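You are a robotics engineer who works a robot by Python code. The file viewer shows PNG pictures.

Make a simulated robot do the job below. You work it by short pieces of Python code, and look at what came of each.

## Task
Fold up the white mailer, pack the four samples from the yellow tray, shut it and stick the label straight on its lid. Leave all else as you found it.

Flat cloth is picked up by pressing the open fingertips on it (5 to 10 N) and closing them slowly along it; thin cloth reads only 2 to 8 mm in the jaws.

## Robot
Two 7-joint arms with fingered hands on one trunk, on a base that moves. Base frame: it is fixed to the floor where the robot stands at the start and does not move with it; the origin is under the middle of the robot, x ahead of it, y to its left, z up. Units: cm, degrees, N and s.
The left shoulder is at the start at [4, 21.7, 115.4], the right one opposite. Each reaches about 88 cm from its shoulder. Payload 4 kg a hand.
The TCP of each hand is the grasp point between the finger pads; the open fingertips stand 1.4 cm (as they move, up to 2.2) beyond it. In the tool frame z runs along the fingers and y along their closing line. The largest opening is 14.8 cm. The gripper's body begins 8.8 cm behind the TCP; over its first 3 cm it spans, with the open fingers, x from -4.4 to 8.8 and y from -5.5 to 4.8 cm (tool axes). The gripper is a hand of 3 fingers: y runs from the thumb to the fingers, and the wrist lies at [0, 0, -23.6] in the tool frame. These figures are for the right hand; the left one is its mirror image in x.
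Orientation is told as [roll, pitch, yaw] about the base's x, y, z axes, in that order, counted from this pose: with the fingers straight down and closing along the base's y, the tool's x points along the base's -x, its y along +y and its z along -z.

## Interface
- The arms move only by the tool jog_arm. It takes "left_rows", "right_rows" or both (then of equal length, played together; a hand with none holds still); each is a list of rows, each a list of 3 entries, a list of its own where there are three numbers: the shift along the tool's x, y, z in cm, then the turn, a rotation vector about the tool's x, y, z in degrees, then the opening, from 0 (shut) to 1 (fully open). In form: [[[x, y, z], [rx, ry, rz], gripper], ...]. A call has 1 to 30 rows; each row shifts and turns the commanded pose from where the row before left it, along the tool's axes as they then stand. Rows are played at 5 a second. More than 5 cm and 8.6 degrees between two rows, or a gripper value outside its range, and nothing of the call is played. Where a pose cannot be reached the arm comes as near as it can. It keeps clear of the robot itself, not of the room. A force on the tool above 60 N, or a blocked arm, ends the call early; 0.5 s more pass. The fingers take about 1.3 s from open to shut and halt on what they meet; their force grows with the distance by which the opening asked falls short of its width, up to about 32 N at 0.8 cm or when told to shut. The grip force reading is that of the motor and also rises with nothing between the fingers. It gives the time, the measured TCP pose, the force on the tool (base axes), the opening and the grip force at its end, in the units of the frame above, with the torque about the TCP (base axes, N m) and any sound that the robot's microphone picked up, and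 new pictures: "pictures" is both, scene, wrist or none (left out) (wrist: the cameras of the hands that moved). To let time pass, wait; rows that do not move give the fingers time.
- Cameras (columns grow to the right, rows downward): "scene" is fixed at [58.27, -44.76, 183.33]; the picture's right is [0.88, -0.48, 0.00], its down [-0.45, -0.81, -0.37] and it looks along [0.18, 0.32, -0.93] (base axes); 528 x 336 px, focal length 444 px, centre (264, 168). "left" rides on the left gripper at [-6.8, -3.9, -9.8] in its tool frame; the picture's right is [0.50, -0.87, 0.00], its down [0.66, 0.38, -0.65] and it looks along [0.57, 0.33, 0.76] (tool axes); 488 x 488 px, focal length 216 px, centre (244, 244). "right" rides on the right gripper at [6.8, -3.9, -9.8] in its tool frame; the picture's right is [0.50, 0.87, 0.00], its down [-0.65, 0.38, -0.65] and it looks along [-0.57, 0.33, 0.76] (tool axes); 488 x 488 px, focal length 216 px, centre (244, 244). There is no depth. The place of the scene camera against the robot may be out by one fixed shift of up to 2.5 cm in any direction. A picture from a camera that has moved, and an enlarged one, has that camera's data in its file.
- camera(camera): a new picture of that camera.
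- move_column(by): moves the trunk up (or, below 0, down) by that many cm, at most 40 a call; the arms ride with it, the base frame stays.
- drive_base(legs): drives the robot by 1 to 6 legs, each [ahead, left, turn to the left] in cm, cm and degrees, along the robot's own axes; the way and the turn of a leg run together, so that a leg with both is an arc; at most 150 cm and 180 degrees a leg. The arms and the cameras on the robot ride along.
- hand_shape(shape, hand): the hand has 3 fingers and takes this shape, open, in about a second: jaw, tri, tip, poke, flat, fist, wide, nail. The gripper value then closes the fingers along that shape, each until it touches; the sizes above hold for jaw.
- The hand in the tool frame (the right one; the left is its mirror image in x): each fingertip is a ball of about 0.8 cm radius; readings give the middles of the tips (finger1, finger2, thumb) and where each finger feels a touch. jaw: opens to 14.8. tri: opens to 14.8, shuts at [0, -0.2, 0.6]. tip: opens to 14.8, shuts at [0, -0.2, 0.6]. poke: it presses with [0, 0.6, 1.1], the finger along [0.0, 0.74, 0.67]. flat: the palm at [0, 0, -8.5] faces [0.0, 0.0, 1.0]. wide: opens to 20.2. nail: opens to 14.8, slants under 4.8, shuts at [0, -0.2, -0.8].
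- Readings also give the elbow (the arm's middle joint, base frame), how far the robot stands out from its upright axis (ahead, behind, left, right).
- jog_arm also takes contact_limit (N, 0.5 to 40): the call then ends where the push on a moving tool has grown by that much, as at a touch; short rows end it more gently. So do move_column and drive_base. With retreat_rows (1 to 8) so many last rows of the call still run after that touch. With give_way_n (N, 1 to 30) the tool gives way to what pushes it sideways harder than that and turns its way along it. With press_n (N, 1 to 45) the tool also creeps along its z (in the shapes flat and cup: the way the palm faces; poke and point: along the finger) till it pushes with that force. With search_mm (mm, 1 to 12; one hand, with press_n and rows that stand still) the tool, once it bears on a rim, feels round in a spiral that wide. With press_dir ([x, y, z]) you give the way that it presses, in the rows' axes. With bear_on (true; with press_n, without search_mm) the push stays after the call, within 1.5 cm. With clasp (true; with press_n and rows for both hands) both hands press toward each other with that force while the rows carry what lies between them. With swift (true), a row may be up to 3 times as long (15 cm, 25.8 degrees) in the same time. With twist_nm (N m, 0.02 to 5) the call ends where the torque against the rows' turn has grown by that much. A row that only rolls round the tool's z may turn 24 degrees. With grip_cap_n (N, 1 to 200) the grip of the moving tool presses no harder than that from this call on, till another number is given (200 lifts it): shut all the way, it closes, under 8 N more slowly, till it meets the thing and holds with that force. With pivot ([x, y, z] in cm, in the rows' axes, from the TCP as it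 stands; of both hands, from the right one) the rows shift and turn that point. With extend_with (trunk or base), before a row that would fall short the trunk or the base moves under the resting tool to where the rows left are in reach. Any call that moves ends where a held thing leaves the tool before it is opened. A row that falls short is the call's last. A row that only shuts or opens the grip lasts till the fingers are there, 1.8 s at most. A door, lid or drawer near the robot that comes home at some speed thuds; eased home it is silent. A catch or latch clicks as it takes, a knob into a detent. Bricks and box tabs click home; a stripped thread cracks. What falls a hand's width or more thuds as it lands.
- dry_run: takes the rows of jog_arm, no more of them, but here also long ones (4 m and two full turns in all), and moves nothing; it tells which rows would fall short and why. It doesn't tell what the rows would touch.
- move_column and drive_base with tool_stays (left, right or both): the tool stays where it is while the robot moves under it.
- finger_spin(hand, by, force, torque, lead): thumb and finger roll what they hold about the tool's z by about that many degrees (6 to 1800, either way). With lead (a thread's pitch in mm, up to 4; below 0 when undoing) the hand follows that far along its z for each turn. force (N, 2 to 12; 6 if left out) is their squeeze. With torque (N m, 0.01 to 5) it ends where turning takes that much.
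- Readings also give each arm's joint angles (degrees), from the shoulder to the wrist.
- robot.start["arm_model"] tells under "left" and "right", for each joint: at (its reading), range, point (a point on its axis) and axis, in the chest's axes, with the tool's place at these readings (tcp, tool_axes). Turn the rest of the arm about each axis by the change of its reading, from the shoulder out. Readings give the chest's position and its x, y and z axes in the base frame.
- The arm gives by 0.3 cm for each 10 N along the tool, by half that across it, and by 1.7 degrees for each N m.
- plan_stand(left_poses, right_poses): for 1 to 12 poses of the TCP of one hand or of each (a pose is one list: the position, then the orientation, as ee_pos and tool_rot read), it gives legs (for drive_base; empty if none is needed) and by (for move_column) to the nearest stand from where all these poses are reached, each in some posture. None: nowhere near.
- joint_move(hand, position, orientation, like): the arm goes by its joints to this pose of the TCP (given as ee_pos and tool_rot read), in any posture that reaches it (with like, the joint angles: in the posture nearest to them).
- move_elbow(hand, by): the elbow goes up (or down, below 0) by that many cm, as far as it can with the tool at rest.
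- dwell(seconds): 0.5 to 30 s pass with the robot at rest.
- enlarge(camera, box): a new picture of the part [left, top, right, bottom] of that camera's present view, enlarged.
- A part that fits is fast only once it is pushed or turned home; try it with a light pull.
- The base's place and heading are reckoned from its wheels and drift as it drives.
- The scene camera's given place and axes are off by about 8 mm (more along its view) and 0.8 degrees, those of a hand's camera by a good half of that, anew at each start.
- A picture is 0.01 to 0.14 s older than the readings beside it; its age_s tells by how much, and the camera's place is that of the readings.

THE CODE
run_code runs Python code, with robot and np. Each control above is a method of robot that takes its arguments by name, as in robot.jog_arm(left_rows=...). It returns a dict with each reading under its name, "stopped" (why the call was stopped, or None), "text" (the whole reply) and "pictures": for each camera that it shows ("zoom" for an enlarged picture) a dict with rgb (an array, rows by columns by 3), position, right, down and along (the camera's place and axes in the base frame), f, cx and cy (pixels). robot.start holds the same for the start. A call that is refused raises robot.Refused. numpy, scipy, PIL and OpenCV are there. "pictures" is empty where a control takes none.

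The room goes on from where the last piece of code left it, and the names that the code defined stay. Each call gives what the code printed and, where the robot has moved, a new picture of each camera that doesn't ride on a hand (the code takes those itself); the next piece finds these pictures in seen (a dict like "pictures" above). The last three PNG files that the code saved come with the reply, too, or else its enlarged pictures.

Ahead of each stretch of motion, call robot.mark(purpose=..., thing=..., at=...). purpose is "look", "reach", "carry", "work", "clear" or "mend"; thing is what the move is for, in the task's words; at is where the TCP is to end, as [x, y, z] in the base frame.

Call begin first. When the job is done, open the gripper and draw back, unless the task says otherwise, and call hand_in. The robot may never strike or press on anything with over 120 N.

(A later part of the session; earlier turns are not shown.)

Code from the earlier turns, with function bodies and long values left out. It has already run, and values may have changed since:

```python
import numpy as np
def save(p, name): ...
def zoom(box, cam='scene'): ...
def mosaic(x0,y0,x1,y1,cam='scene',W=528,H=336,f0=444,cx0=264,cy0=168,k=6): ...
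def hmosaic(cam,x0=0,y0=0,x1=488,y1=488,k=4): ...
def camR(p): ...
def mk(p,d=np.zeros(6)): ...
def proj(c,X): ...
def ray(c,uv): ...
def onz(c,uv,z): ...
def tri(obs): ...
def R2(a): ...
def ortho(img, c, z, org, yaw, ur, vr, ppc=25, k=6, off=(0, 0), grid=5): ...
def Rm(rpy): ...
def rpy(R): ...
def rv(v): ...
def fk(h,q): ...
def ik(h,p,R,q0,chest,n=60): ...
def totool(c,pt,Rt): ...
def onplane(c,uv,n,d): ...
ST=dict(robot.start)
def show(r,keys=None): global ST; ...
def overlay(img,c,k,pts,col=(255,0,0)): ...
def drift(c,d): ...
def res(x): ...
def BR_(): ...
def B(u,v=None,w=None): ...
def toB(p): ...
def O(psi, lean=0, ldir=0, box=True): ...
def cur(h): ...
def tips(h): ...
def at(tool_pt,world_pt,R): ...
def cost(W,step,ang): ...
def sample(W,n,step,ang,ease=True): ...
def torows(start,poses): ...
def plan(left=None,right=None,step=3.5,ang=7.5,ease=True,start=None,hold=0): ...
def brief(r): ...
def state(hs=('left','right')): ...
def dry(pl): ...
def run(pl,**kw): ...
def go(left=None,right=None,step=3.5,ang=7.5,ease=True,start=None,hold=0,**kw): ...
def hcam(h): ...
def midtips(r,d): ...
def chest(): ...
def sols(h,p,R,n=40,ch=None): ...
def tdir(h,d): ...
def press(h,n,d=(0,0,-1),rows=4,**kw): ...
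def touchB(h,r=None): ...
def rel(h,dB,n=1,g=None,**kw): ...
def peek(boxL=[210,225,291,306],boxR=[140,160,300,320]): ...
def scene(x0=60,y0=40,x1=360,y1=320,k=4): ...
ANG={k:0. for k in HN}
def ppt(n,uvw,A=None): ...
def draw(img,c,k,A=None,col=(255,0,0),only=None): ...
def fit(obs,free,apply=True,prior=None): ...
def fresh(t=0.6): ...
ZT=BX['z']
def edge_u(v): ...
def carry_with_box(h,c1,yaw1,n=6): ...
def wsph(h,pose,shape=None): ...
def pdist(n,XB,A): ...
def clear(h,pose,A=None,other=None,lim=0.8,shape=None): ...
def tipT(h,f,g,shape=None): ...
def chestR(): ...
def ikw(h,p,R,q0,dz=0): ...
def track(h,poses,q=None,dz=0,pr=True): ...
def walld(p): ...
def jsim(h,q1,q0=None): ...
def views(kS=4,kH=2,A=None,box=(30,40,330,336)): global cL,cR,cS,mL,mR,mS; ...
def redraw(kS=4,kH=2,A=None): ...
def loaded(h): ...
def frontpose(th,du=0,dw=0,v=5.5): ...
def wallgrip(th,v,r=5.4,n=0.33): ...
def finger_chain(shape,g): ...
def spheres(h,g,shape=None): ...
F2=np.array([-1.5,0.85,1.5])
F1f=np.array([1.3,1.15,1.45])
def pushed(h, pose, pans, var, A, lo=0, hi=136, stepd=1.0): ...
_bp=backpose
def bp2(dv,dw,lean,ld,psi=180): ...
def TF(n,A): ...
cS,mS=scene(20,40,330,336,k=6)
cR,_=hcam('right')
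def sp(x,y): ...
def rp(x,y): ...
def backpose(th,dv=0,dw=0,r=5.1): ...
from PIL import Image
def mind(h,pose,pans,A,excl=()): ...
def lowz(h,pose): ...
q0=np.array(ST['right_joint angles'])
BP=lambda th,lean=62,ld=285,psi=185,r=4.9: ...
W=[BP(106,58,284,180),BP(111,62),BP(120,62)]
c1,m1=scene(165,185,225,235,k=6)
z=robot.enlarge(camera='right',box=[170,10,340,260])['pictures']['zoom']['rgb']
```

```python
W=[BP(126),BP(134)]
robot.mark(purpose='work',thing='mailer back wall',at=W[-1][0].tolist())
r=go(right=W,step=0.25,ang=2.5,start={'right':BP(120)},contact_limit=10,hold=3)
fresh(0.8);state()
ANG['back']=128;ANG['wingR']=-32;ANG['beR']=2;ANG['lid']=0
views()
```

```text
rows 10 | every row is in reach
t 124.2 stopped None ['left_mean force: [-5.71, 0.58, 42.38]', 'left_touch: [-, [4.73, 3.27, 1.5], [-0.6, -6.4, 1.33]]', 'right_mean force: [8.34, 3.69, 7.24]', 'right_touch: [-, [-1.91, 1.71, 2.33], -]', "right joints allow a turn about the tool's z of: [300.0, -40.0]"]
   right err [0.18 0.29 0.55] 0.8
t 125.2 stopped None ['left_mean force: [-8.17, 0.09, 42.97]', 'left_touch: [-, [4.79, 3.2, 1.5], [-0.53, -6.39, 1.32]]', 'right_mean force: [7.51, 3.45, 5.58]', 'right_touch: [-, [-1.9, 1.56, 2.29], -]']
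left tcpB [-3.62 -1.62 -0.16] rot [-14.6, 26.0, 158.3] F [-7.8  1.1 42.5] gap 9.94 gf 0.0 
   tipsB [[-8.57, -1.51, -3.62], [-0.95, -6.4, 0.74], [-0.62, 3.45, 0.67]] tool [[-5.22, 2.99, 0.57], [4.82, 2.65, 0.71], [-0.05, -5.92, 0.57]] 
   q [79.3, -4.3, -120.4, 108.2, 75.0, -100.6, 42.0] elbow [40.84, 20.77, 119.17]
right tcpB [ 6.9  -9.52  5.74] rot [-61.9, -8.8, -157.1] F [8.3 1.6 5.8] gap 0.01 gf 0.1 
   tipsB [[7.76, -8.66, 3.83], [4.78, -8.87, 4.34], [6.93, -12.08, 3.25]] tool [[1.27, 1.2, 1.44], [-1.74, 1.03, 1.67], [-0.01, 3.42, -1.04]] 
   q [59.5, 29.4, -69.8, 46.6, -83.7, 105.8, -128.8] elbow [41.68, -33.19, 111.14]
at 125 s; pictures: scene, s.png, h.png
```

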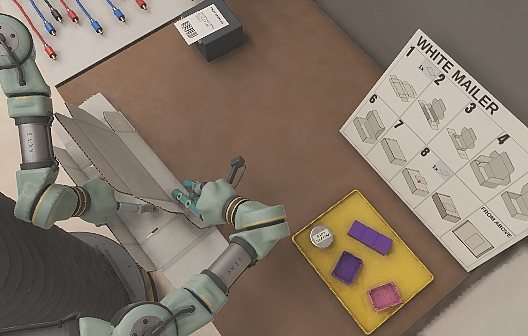

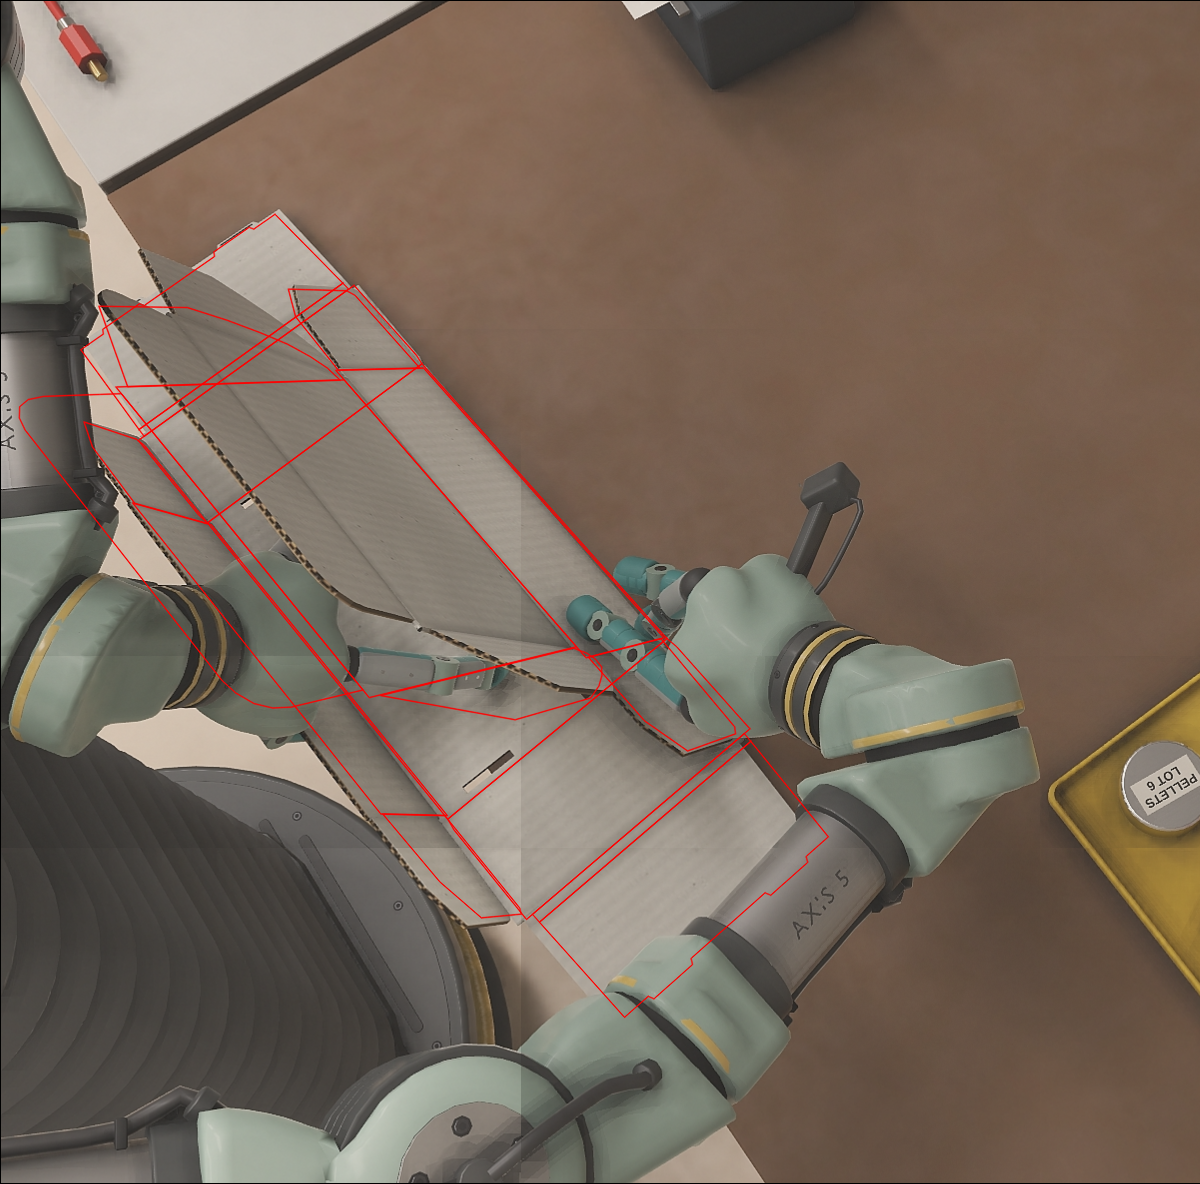

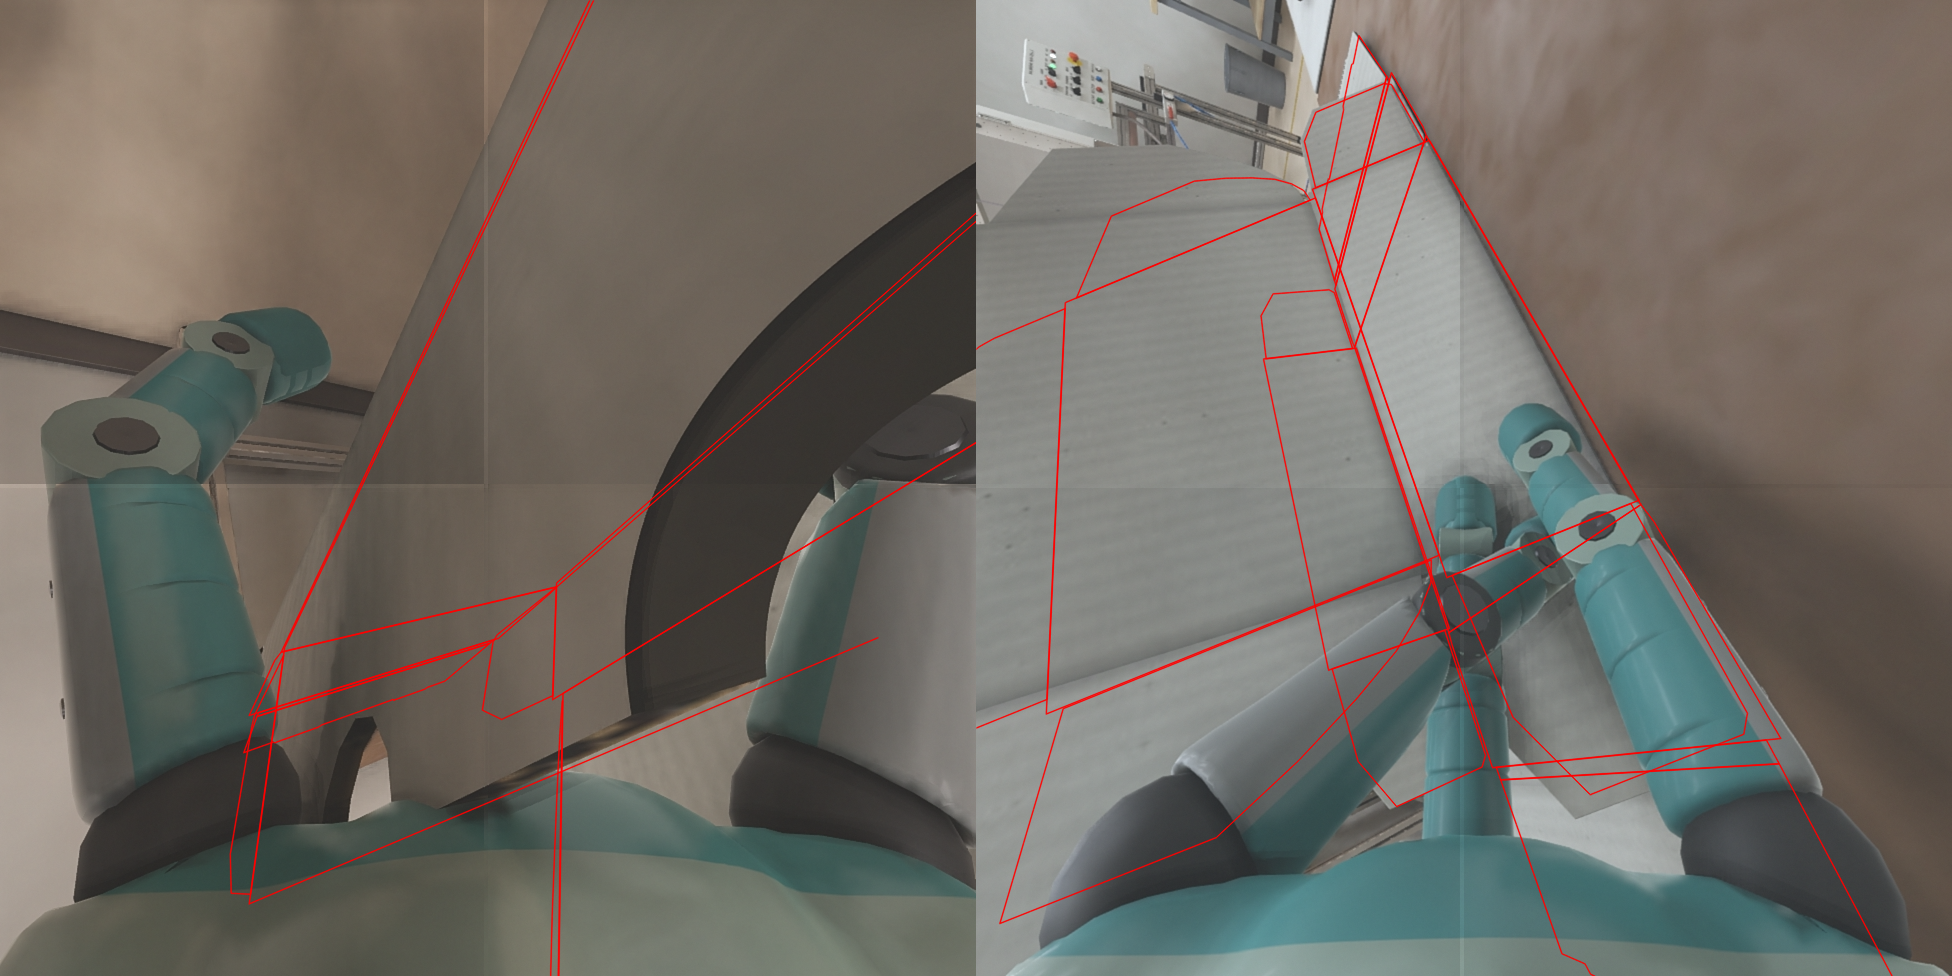

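```python
fit([('inL',(7.03,26.33),cS,(278,209),4),('outR',(-7.75,-18.87),cS,(521,923),4),('base',(-2.45,-10.9),cS,(510,750),4),('outL',(7.75,18.87),cS,(361,285),4)],['x','y','yaw'])
print([round(edge_u(v),1) for v in (-26,-19,0,26)])
print(F2,F1f)
def earpose(ear,th,be,R,T,r=3.6,d=5.0,e=0.95,g=1.0):
    wall='back' if ear[0]=='b' else 'front';su=1 if ear[0]=='b' else -1;sv=-1 if ear[2]=='R' else 1
    X=ppt(ear,(su*(7.65+r),sv*(11.5+d),-0.1-e),dict(ANG,**{wall:th,ear:be}))
    return (at(T,B(X),R),R,g)
seq=[(105,2,1.0,285,4.6),(88,10,4.2,285,3.9),(78,30,5.2,280,3.6),(72,55,5.2,272,3.4),(66,80,5.2,264,3.2),(62,100,5.2,258,3.2),(60,112,5.2,255,3.2)]
W=[BP(120,r=4.8)];As=[dict(back=120,lid=-12,beR=4)]
for th,be,d,ld,r_ in seq:
    W.append(earpose('beR',th,be,O(185+(ld-285),62,ld),F2,r=r_,d=d));As.append(dict(back=th,beR=be,lid=-10))
for P,A in zip(W,As):
    print(A,toB(P[0]+P[1]@F2).round(1),clear('right',P,A,cur('left')),'|',pushed('right',P,['beR'],'beR',A))
track('right',W);
```

```text
{'x': np.float64(48.99), 'y': np.float64(0.65), 'yaw': np.float64(12.38)} res cm [0.28 0.1  0.13 0.18]
[np.float64(-5.3), np.float64(-4.7), np.float64(-3.3), np.float64(-1.2)]
[-1.5   0.85  1.5 ] [1.3  1.15 1.45]
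{'back': 120, 'lid': -12, 'beR': 4} [ 6.  -9.2  4.5] f2t~back -0.0o, f2~beR 0.5o | (0, '')
{'back': 105, 'beR': 2, 'lid': -10} [  7.3 -12.5   4.6] f2t~back 0.4o, f2t~beR -0.0o | (np.float64(3.0), np.str_('f2t'))
{'back': 88, 'beR': 10, 'lid': -10} [  8.  -15.8   3.8] f2t~beR 0.0o | (np.float64(10.0), np.str_('f2t'))
{'back': 78, 'beR': 30, 'lid': -10} [  6.7 -16.5   3.8] f2t~beR 0.0o | (np.float64(30.0), np.str_('f2t'))
{'back': 72, 'beR': 55, 'lid': -10} [  5.2 -15.3   4.3] f2t~beR -0.0o | (np.float64(56.0), np.str_('f2t'))
{'back': 66, 'beR': 80, 'lid': -10} [  4.4 -13.3   4.8] f2t~beR -0.0o | (np.float64(81.0), np.str_('f2t'))
{'back': 62, 'beR': 100, 'lid': -10} [  4.5 -11.5   5.2] f2t~beR -0.0o | (np.float64(101.0), np.str_('f2t'))
{'back': 60, 'beR': 112, 'lid': -10} [  4.8 -10.4   5.3] f2t~beR 0.0o | (np.float64(112.0), np.str_('f2t'))
[  61   28  -71   42  -84  108 -132] err 0.0 elbow [ 43 -32 112] wall 29
[  65   22  -77   21  -87  122 -150] err 0.0 elbow [ 44 -28 113] wall 33
[  67   20  -80   11  -89  127 -159] err 1.1 elbow [ 45 -27 113] wall 34
[  66   17  -83    4  -91  135 -168] err 2.3 elbow [ 45 -26 113] wall 36
[  65    9  -98    4  -95  158 -170] err 13.6 elbow [ 44 -21 111] wall 41
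[  61    6 -114    4  -90  162 -170] err 19.3 elbow [ 42 -19 108] wall 43
[  58    5 -123    4  -85  162 -170] err 23.7 elbow [ 41 -19 106] wall 43
[  56    4 -126    4  -83  162 -170] err 25.9 elbow [ 40 -18 105] wall 44
at 125 s; pictures: none, as the robot has not moved
```

```python
seq=[(105,2,1.0,281,58,4.6),(88,10,4.2,274,57,3.9),(78,30,5.2,268,57,3.6),(72,55,5.2,263,57,3.4),(66,80,5.2,260,57,3.2),(62,100,5.2,258,57,3.2),(60,112,5.2,256,57,3.2)]
W=[BP(120,r=4.8,lean=60,ld=284)];As=[dict(back=120,lid=-12,beR=4)]
for th,be,d,ld,ln,r_ in seq:
    W.append(earpose('beR',th,be,O(185+(ld-285),ln,ld),F2,r=r_,d=d));As.append(dict(back=th,beR=be,lid=-10))
for P,A in zip(W,As):
    print(A,toB(P[0]+P[1]@F2).round(1),clear('right',P,A,cur('left')),'|',pushed('right',P,['beR'],'beR',A))
q=track('right',W)
A0=dict(back=63,beR=58,lid=-10)
seq=[(72,-12,5.2,246,62,3.4),(78,10,5.2,246,62,3.4),(82,30,5.2,248,60,3.4),(78,55,5.2,252,58,3.4),(74,80,5.2,256,57,3.2),(70,100,5.2,260,57,3.2),(68,112,5.2,262,57,3.2)]
W2=[];As2=[]
for th,be,d,ld,ln,r_ in seq:
    W2.append(earpose('feR',th,be,O(185+(ld-285),ln,ld),F1f,r=r_,d=d));As2.append(dict(A0,front=th,feR=max(be,0)))
for P,A in zip(W2,As2):
    print(A,toB(P[0]+P[1]@F1f).round(1),clear('right',P,A,cur('left')),'|',pushed('right',P,['feR'],'feR',A))
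q=track('right',W2,q)
```

```text
{'back': 120, 'lid': -12, 'beR': 4} [ 6.  -9.2  4.5] f2t~back -0.0o, f2~beR 0.5o, f2~wingR 0.7o | (0, '')
{'back': 105, 'beR': 2, 'lid': -10} [  7.3 -12.5   4.6] f2t~back 0.4o, f2t~beR -0.0o | (np.float64(3.0), np.str_('f2t'))
{'back': 88, 'beR': 10, 'lid': -10} [  8.  -15.8   3.8] f2~beR -0.0o | (np.float64(11.0), np.str_('f2'))
{'back': 78, 'beR': 30, 'lid': -10} [  6.7 -16.5   3.8] f2t~beR 0.0o | (np.float64(30.0), np.str_('f2t'))
{'back': 72, 'beR': 55, 'lid': -10} [  5.2 -15.3   4.3] f2t~beR -0.0o | (np.float64(56.0), np.str_('f2t'))
{'back': 66, 'beR': 80, 'lid': -10} [  4.4 -13.3   4.8] f2t~beR -0.0o | (np.float64(81.0), np.str_('f2t'))
{'back': 62, 'beR': 100, 'lid': -10} [  4.5 -11.5   5.2] f2t~beR 0.0o | (np.float64(100.0), np.str_('f2t'))
{'back': 60, 'beR': 112, 'lid': -10} [  4.8 -10.4   5.3] f2t~beR 0.0o | (np.float64(112.0), np.str_('f2t'))
[  60   29  -70   47  -85  104 -127] err 0.0 elbow [ 42 -33 112] wall 28
[  62   31  -70   42  -85  106 -129] err 0.0 elbow [ 42 -34 113] wall 28
[  60   35  -68   44  -84  101 -124] err 0.0 elbow [ 41 -36 112] wall 26
[  54   42  -63   58  -81   90 -112] err 0.0 elbow [ 38 -41 111] wall 22
[ 49  46 -59  71 -80  79 -99] err 0.0 elbow [ 35 -43 110] wall 19
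[ 46  48 -57  80 -81  72 -89] err 0.0 elbow [ 34 -45 110] wall 18
[ 45  48 -57  84 -82  67 -82] err 0.0 elbow [ 34 -45 110] wall 18
[ 44  48 -57  87 -83  64 -77] err 0.0 elbow [ 34 -44 109] wall 19
{'back': 63, 'beR': 58, 'lid': -10, 'front': 72, 'feR': 0} [-10.6 -16.4   2.5]  | (0, '')
{'back': 63, 'beR': 58, 'lid': -10, 'front': 78, 'feR': 10} [ -8.4 -16.8   3.2] f1t~feR -0.0o | (np.float64(11.0), np.str_('f1t'))
{'back': 63, 'beR': 58, 'lid': -10, 'front': 82, 'feR': 30} [ -6.4 -16.5   3.5] f1t~feR 0.0o | (np.float64(30.0), np.str_('f1t'))
{'back': 63, 'beR': 58, 'lid': -10, 'front': 78, 'feR': 55} [ -4.7 -15.3   4. ] f1t~feR -0.0o | (np.float64(56.0), np.str_('f1t'))
{'back': 63, 'beR': 58, 'lid': -10, 'front': 74, 'feR': 80} [ -3.8 -13.3   4.3] f2t~feR -0.7o | (np.float64(95.0), np.str_('f2t'))
{'back': 63, 'beR': 58, 'lid': -10, 'front': 70, 'feR': 100} [ -3.8 -11.5   4.7] f2t~feR -0.7o | (np.float64(124.0), np.str_('f2t'))
{'back': 63, 'beR': 58, 'lid': -10, 'front': 68, 'feR': 112} [ -4.  -10.4   4.8] f2t~feR -0.9i, f1t~other f20 1.8 | (np.float64(137.0), np.str_('f2t'))
[  3  72 -41 116 -61  32 -84] err 0.0 elbow [ 18 -55 114] wall 10
[  8  71 -42 114 -63  36 -82] err 0.0 elbow [ 19 -55 114] wall 10
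[ 16  69 -46 112 -70  41 -76] err 0.0 elbow [ 21 -54 113] wall 11
[ 24  66 -49 110 -77  48 -73] err 0.0 elbow [ 24 -53 112] wall 12
[ 29  62 -52 108 -81  53 -72] err 0.0 elbow [ 26 -51 111] wall 13
[ 32  60 -53 108 -83  57 -73] err 0.0 elbow [ 27 -50 111] wall 14
[ 34  59 -54 108 -84  58 -73] err 0.0 elbow [ 28 -50 110] wall 14
at 125 s; pictures: none, as the robot has not moved
```

```python
robot.mark(purpose='work',thing='mailer right back ear',at=W[-1][0].tolist())
r=go(right=W,step=1.2,ang=4,start=loaded('right'),contact_limit=10)
fresh(0.5);state()
ANG.update(back=62,beR=112,lid=-10)
views()
```

```text
rows 16 | every row is in reach
t 133.4 stopped None ['left_touch: [-, [5.46, 3.31, 1.43], [-0.53, -6.64, 1.18]]', 'right_touch: [-, [-2.16, 0.61, 2.35], -]', "right joints allow a turn about the tool's z of: [250.0, -90.0]"]
   right err [-0.11 -0.49 -0.73] 0.8
t 133.9 stopped None ['left_mean force: [-6.17, -0.67, 42.44]', 'left_touch: [-, [5.48, 3.28, 1.39], [-0.54, -6.58, 1.24]]', 'right_mean force: [-0.25, -0.86, 0.52]', 'right_touch: [-, [-1.99, 0.49, 2.31], -]']
left tcpB [-3.64 -1.71 -0.32] rot [-15.1, 24.7, 157.8] F [-6.3 -0.3 42.6] gap 10.34 gf 0.5 
   tipsB [[-8.35, -1.62, -3.72], [-0.53, -6.84, 0.9], [-0.57, 3.47, 0.78]] tool [[-4.99, 2.89, 0.73], [5.48, 2.68, 0.5], [0.09, -6.11, 0.44]] 
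   q [79.3, -4.4, -120.2, 107.4, 76.1, -99.9, 40.1] elbow [41.28, 20.57, 118.79]
right tcpB [  6.02 -12.24   5.81] rot [-55.9, -8.5, 173.2] F [-0.4 -0.1 -0.7] gap 0.01 gf 0.1 
   tipsB [[7.13, -12.07, 3.85], [4.61, -11.02, 4.55], [4.79, -14.75, 3.59]] tool [[1.27, 1.2, 1.44], [-1.53, 0.86, 1.41], [-0.01, 3.42, -1.04]] 
   q [44.7, 47.8, -57.4, 85.7, -83.6, 64.1, -78.1] elbow [33.94, -44.39, 109.61]
at 134 s; pictures: scene, s.png, h.png
```

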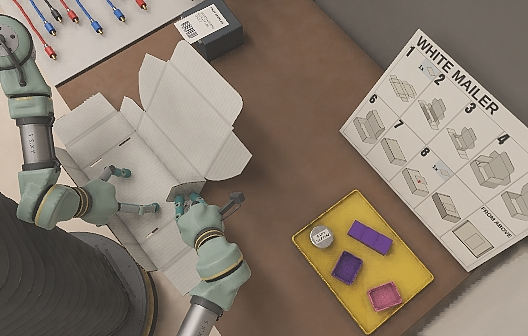

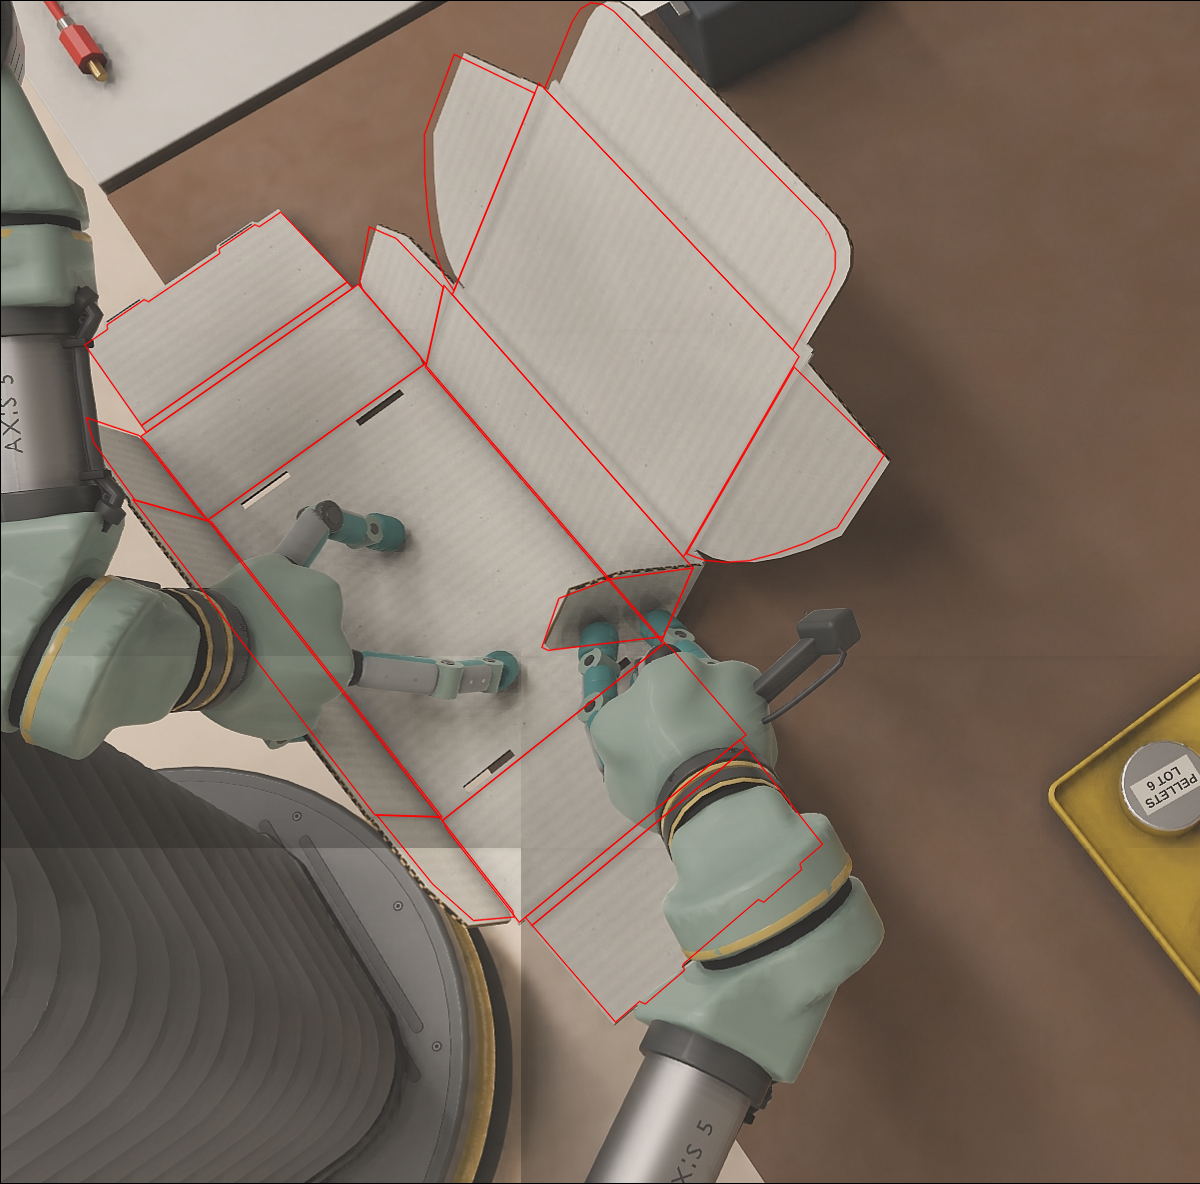

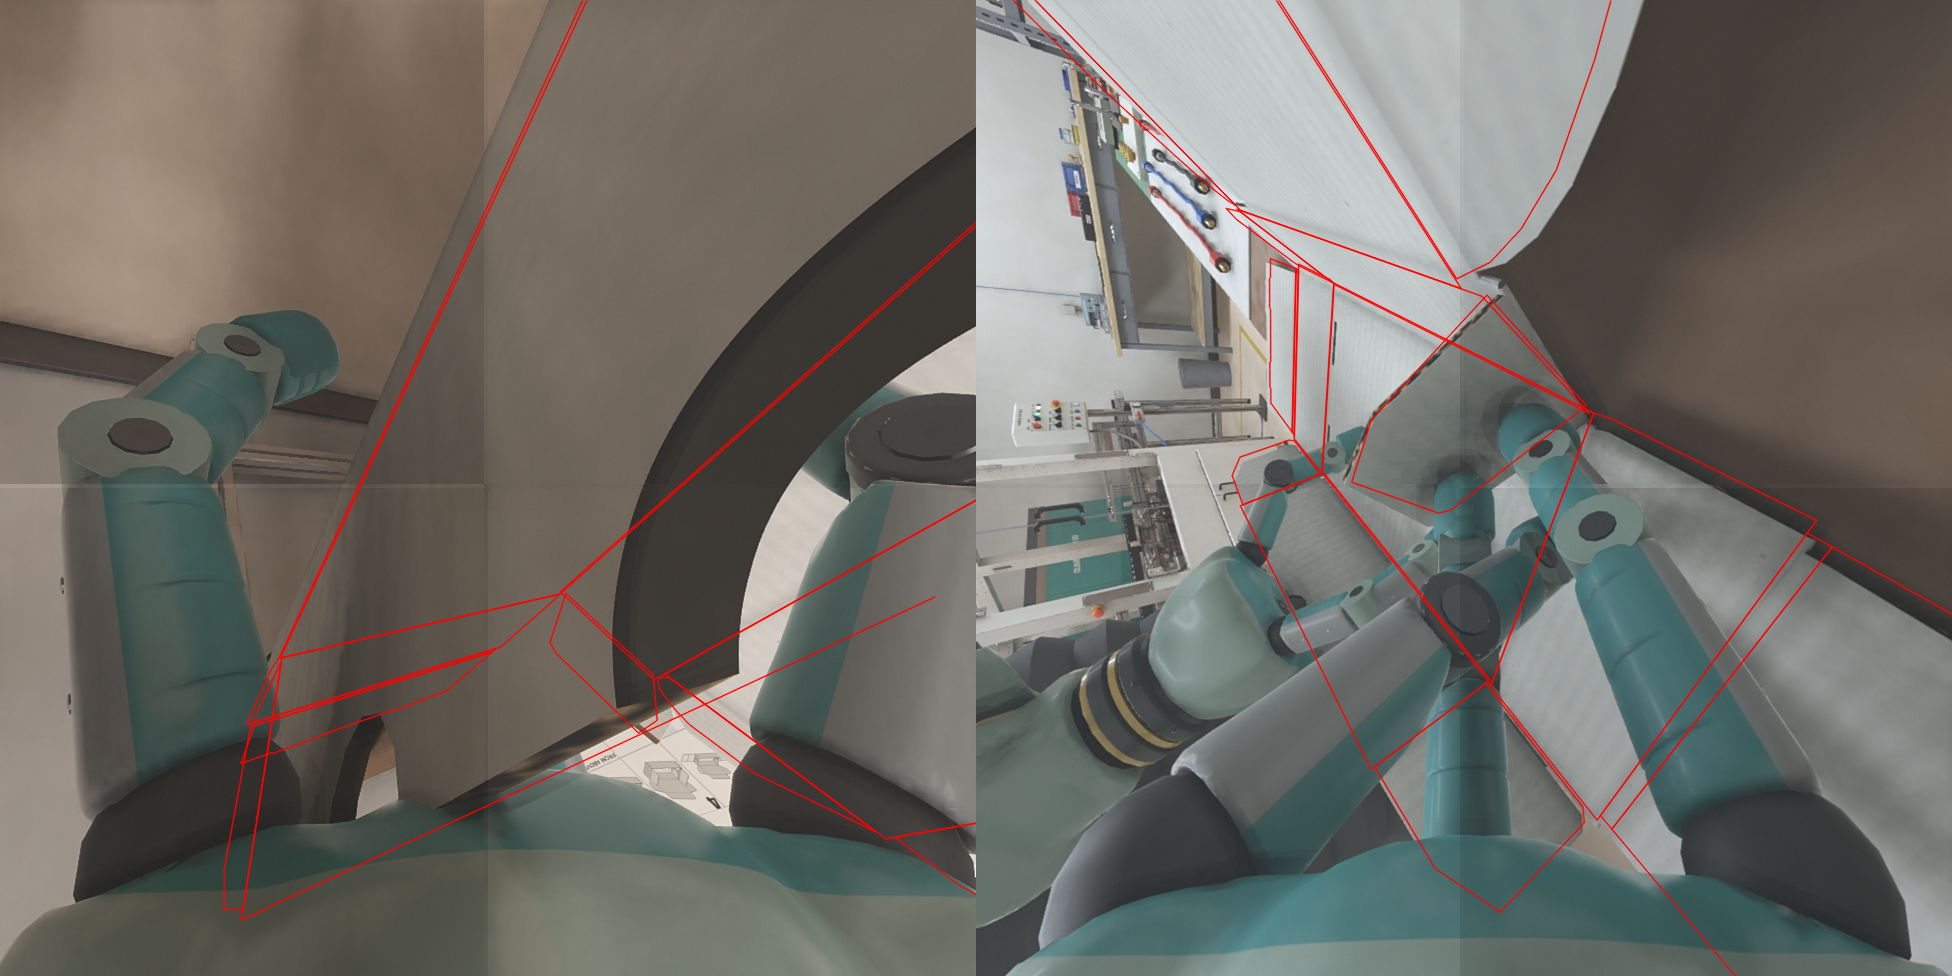

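```python
fit([('wingR',(26.73,-16.8),cS,(889,461),4),('lid',(29.57,-10.67),cS,(812,353),4),('lid',(29.57,10.67),cS,(553,83),4),('wingL',(26.73,16.8),cS,(464,54),4),('beL',(12.88,18.62),cS,(379,225),4),('beR',(12.88,-18.62),cS,(567,589),4),('back',(14.64,-11.5),cS,(703,566),4),('back',(14.64,-11.5),cR,(1500-976,285),2)],['back','lid','wingR','beR'])
A0=dict(beR=58)
Of=lambda ld,ln:O(185+(ld-285),ln,ld)
tp=lambda T,X,R,g=1.0:(at(T,B(*X),R),R,g)
W=[tp(F1f,(4.5,-16.5,4.2),Of(256,57)),tp(F1f,(-4,-20.0,4.2),Of(256,55)),tp(F1f,(-9.5,-20.2,3.8),Of(255,55)),tp(F1f,(-11.2,-18.6,3.4),Of(254,56))]
As=[dict(A0)]*4
for th,be,d,ld,ln,r_,T in [(72,-6,5.4,253,57,3.6,F1f),(78,10,5.2,253,57,3.6,F1f),(82,30,5.2,253,57,3.5,F1f),(78,55,5.4,255,57,3.4,F1f),(75,80,3.4,258,57,3.4,F2),(72,100,3.4,262,57,3.4,F2),(70,113,3.4,264,57,3.4,F2)]:
    W.append(earpose('feR',th,be,Of(ld,ln),T,r=r_,d=d));As.append(dict(A0,front=th,feR=max(be,0)))
for P,A in zip(W,As):
    print(A,toB(P[0]+P[1]@F1f).round(1),clear('right',P,A,cur('left')),'|',pushed('right',P,['feR'],'feR',A))
q=track('right',W)
dry(plan(right=W,step=2,ang=4))
```

```text
{'back': np.float64(57.41), 'lid': np.float64(-6.49), 'wingR': np.float64(-23.01), 'beR': np.float64(112.3)} res cm [0.   0.07 0.15 0.15 0.23 0.03 0.16 0.27]
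{'beR': 58} [  4.5 -16.5   4.2] f2t~beR 0.4i | (0, '')
{'beR': 58} [ -4.  -20.    4.2]  | (np.float64(25.0), np.str_('f2t'))
{'beR': 58} [ -9.5 -20.2   3.8] f1t~feR 0.8o | (0, '')
{'beR': 58} [-11.2 -18.6   3.4]  | (0, '')
{'beR': 58, 'front': 72, 'feR': 0} [-10.2 -16.8   2.9] f1~feR 0.4o | (0, '')
{'beR': 58, 'front': 78, 'feR': 10} [ -8.4 -16.8   3.4] f1t~feR -0.0o | (np.float64(11.0), np.str_('f1t'))
{'beR': 58, 'front': 82, 'feR': 30} [ -6.4 -16.5   3.6] f1t~feR -0.0o | (np.float64(31.0), np.str_('f1t'))
{'beR': 58, 'front': 78, 'feR': 55} [ -4.6 -15.4   4. ] f1t~feR -0.0o | (np.float64(56.0), np.str_('f1t'))
{'beR': 58, 'front': 75, 'feR': 80} [ -2.9 -14.    3.4] f2t~feR 0.0o | (np.float64(80.0), np.str_('f2t'))
{'beR': 58, 'front': 72, 'feR': 100} [ -2.7 -12.7   3.6] f2t~feR 0.0o | (np.float64(100.0), np.str_('f2t'))
{'beR': 58, 'front': 70, 'feR': 113} [ -2.9 -11.8   3.7] f2t~feR 0.0o | (np.float64(113.0), np.str_('f2t'))
[ 41  54 -55  88 -79  66 -84] err 0.0 elbow [ 31 -48 110] wall 16
[ 30  68 -51 102 -74  59 -85] err 0.0 elbow [ 25 -53 114] wall 11
[ 19  75 -49 111 -68  50 -86] err 0.0 elbow [ 21 -56 117] wall 9
[ 16  76 -49 115 -66  43 -84] err 0.0 elbow [ 20 -56 117] wall 9
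[ 17  73 -50 115 -69  41 -80] err 0.0 elbow [ 21 -55 115] wall 10
[ 20  71 -51 113 -71  44 -78] err 0.0 elbow [ 22 -55 115] wall 10
[ 24  69 -51 110 -74  47 -76] err 0.0 elbow [ 23 -54 113] wall 11
[ 28  65 -52 108 -76  51 -76] err 0.0 elbow [ 25 -53 112] wall 12
[ 32  61 -54 103 -79  56 -78] err 0.0 elbow [ 27 -51 111] wall 13
[ 35  59 -56 102 -80  61 -81] err 0.0 elbow [ 28 -50 110] wall 14
[ 36  57 -56 101 -81  62 -81] err 0.0 elbow [ 29 -49 110] wall 15
rows 20 | every row is in reach
at 134 s; pictures: scene
```

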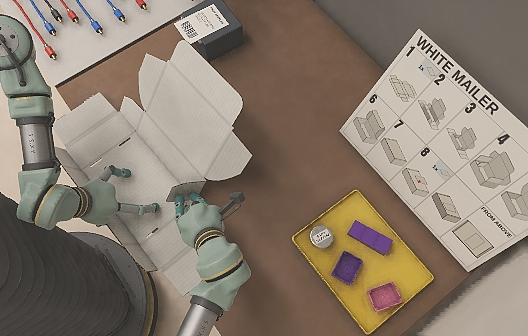

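```python
q0=[30,68,-51,102,-74,59,-85]
for X in [(-9.5,-20.2,3.8),(-10.2,-16.8,2.9),(-6.2,-25.3,-1.3)]:
    for ld,ln in [(255,55),(255,62),(255,68),(262,62),(262,68),(268,66),(268,72)]:
        P=tp(F1f,X,Of(ld,ln));q,e,pts=ikw('right',P[0],P[1],np.array(q0,float),0)
        print(X,ld,ln,q.round().astype(int),'e %.1f'%e,pts[3].round(),'wall %.1f'%walld(pts[3]),clear('right',P,dict(beR=58)))
```

```text
(-9.5, -20.2, 3.8) 255 55 [ 19  75 -49 111 -67  50 -86] e 0.0 [ 21. -56. 117.] wall 9.3 f1t~feR 0.8o
(-9.5, -20.2, 3.8) 255 62 [  14   74  -45  106  -57   53 -100] e 0.0 [ 20. -55. 115.] wall 9.6 f1t~feR 0.8o
(-9.5, -20.2, 3.8) 255 68 [  11   71  -43  101  -50   57 -111] e 0.0 [ 20. -55. 114.] wall 10.1 f1t~feR 0.8o
(-9.5, -20.2, 3.8) 262 62 [  20   71  -48  101  -61   64 -105] e 0.0 [ 22. -55. 114.] wall 10.3 f1t~feR 0.8o
(-9.5, -20.2, 3.8) 262 68 [  18   69  -47   96  -56   69 -114] e 0.0 [ 22. -54. 113.] wall 10.8 f1t~feR 0.8o
(-9.5, -20.2, 3.8) 268 66 [  24   67  -50   93  -63   77 -115] e 0.0 [ 23. -53. 113.] wall 11.2 f1t~feR 0.8o
(-9.5, -20.2, 3.8) 268 72 [  22   65  -49   88  -59   82 -123] e 0.0 [ 23. -53. 111.] wall 11.9 f1t~feR 0.8o
(-10.2, -16.8, 2.9) 255 55 [ 20  73 -52 115 -74  44 -77] e 0.0 [ 21. -55. 115.] wall 9.9 f1~feR 0.4o
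(-10.2, -16.8, 2.9) 255 62 [ 13  71 -47 110 -61  47 -93] e 0.0 [ 20. -55. 114.] wall 10.2 f1~feR 0.5o
(-10.2, -16.8, 2.9) 255 68 [   9   69  -44  106  -52   51 -105] e 0.0 [ 20. -54. 113.] wall 10.6 f1~feR 0.6o
(-10.2, -16.8, 2.9) 262 62 [ 19  69 -50 106 -64  58 -99] e 0.0 [ 22. -54. 113.] wall 10.8 f1~feR 0.3o
(-10.2, -16.8, 2.9) 262 68 [  16   67  -47  101  -57   62 -109] e 0.0 [ 22. -54. 112.] wall 11.2 f1~feR 0.3o
(-10.2, -16.8, 2.9) 268 66 [  22   66  -51   98  -63   70 -110] e 0.0 [ 23. -53. 112.] wall 11.7 f1~feR 0.1o
(-10.2, -16.8, 2.9) 268 72 [  20   64  -49   93  -59   75 -118] e 0.0 [ 23. -52. 110.] wall 12.4 f1~feR 0.2o
(-6.2, -25.3, -1.3) 255 55 [  22   68  -50   91  -66   62 -103] e 0.0 [ 23. -54. 113.] wall 11.0 f1~inR -0.4o, f1~table 0.1
(-6.2, -25.3, -1.3) 255 62 [  19   66  -48   84  -59   68 -114] e 0.0 [ 23. -53. 111.] wall 11.7 f1~inR -0.3o, f1~table 0.1
(-6.2, -25.3, -1.3) 255 68 [  18   63  -46   79  -56   75 -123] e 0.0 [ 23. -52. 110.] wall 12.4 f1~inR -0.1o, f1~table 0.1
(-6.2, -25.3, -1.3) 262 62 [  25   63  -51   79  -65   79 -120] e 0.0 [ 25. -52. 111.] wall 12.5 f1~inR -0.3o, f1~table -0.3
(-6.2, -25.3, -1.3) 262 68 [  25   61  -51   72  -62   86 -128] e 0.0 [ 25. -51. 110.] wall 13.4 f1~inR -0.1o, f1~table -0.4
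(-6.2, -25.3, -1.3) 268 66 [  30   59  -54   69  -69   93 -131] e 0.0 [ 27. -50. 110.] wall 14.0 f1~inR -0.2o, f1~table -0.7
(-6.2, -25.3, -1.3) 268 72 [  30   56  -55   61  -67  101 -140] e 0.0 [ 28. -49. 108.] wall 15.1 f1~inR -0.0o, f1~table -1.0
at 134 s; pictures: none, as the robot has not moved
```

```python
W=[tp(F1f,(4.5,-16.8,4.2),Of(259,60)),tp(F1f,(-4,-20.2,4.2),Of(263,65)),tp(F1f,(-9.5,-20.4,3.8),Of(262,66)),tp(F1f,(-11.3,-18.6,3.4),Of(260,66))]
As=[dict(A0)]*4
for th,be,d,ld,ln,r_,T in [(72,-6,5.4,259,66,3.6,F1f),(78,10,5.2,259,66,3.6,F1f),(82,30,5.2,259,65,3.5,F1f),(78,55,5.4,260,64,3.4,F1f),(75,80,3.4,261,63,3.4,F2),(72,100,3.4,262,63,3.4,F2),(70,114,3.4,263,63,3.4,F2)]:
    W.append(earpose('feR',th,be,Of(ld,ln),T,r=r_,d=d));As.append(dict(A0,front=th,feR=max(be,0)))
for P,A in zip(W,As):
    print(toB(P[0]+P[1]@F1f).round(1),clear('right',P,A,cur('left')))
robot.mark(purpose='work',thing='mailer right front ear',at=W[-1][0].tolist())
r=go(right=W,step=1.8,ang=4,contact_limit=8)
state()
ANG.update(back=60,beR=58,feR=112,front=71)
views()
```

```text
[  4.5 -16.8   4.2] f2t~beR 0.6i
[ -4.  -20.2   4.2] 
[ -9.5 -20.4   3.8] 
[-11.3 -18.6   3.4] 
[-10.2 -16.8   2.9] f1~feR 0.4o
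[ -8.4 -16.8   3.4] f1t~feR -0.0o
[ -6.4 -16.5   3.6] f1t~feR -0.0o
[ -4.6 -15.4   4. ] f1t~feR -0.0o
[ -2.8 -13.8   3.3] f2t~feR 0.0o
[ -2.7 -12.6   3.5] f2t~feR 0.0o
[ -2.9 -11.7   3.6] f2t~feR 0.0o
rows 22 | every row is in reach
t 149.1 stopped None ['left_touch: [-, [5.6, 3.19, 1.39], [-0.52, -6.67, 1.25]]', 'right_touch: [-, [-1.74, 0.44, 2.26], -]', "right joints allow a turn about the tool's z of: [320.0, -80.0]"]
   right err [-0.05  0.11  0.16] 0.1
left tcpB [-3.65 -1.73 -0.33] rot [-15.2, 24.7, 157.7] F [-6.3  1.3 42.5] gap 10.34 gf 0.7 
   tipsB [[-8.35, -1.64, -3.74], [-0.54, -6.86, 0.89], [-0.56, 3.54, 0.74]] tool [[-4.99, 2.89, 0.73], [5.48, 2.68, 0.5], [0.03, -6.18, 0.48]] 
   q [79.3, -4.5, -120.2, 107.4, 76.0, -99.9, 40.2] elbow [41.38, 20.39, 118.83]
right tcpB [ -4.1  -12.14   5.64] rot [-62.7, -9.0, -179.1] F [ 0.2 -2.3 -0.3] gap 0.01 gf 0.1 
   tipsB [[-2.93, -11.48, 3.7], [-5.43, -10.92, 4.51], [-5.0, -14.5, 3.12]] tool [[1.31, 1.16, 1.59], [-1.35, 0.78, 1.45], [-0.01, 3.42, -1.04]] 
   q [32.1, 57.0, -53.9, 98.5, -72.8, 61.5, -89.3] elbow [27.85, -48.99, 109.53]
at 149 s; pictures: scene, s.png, h.png
```

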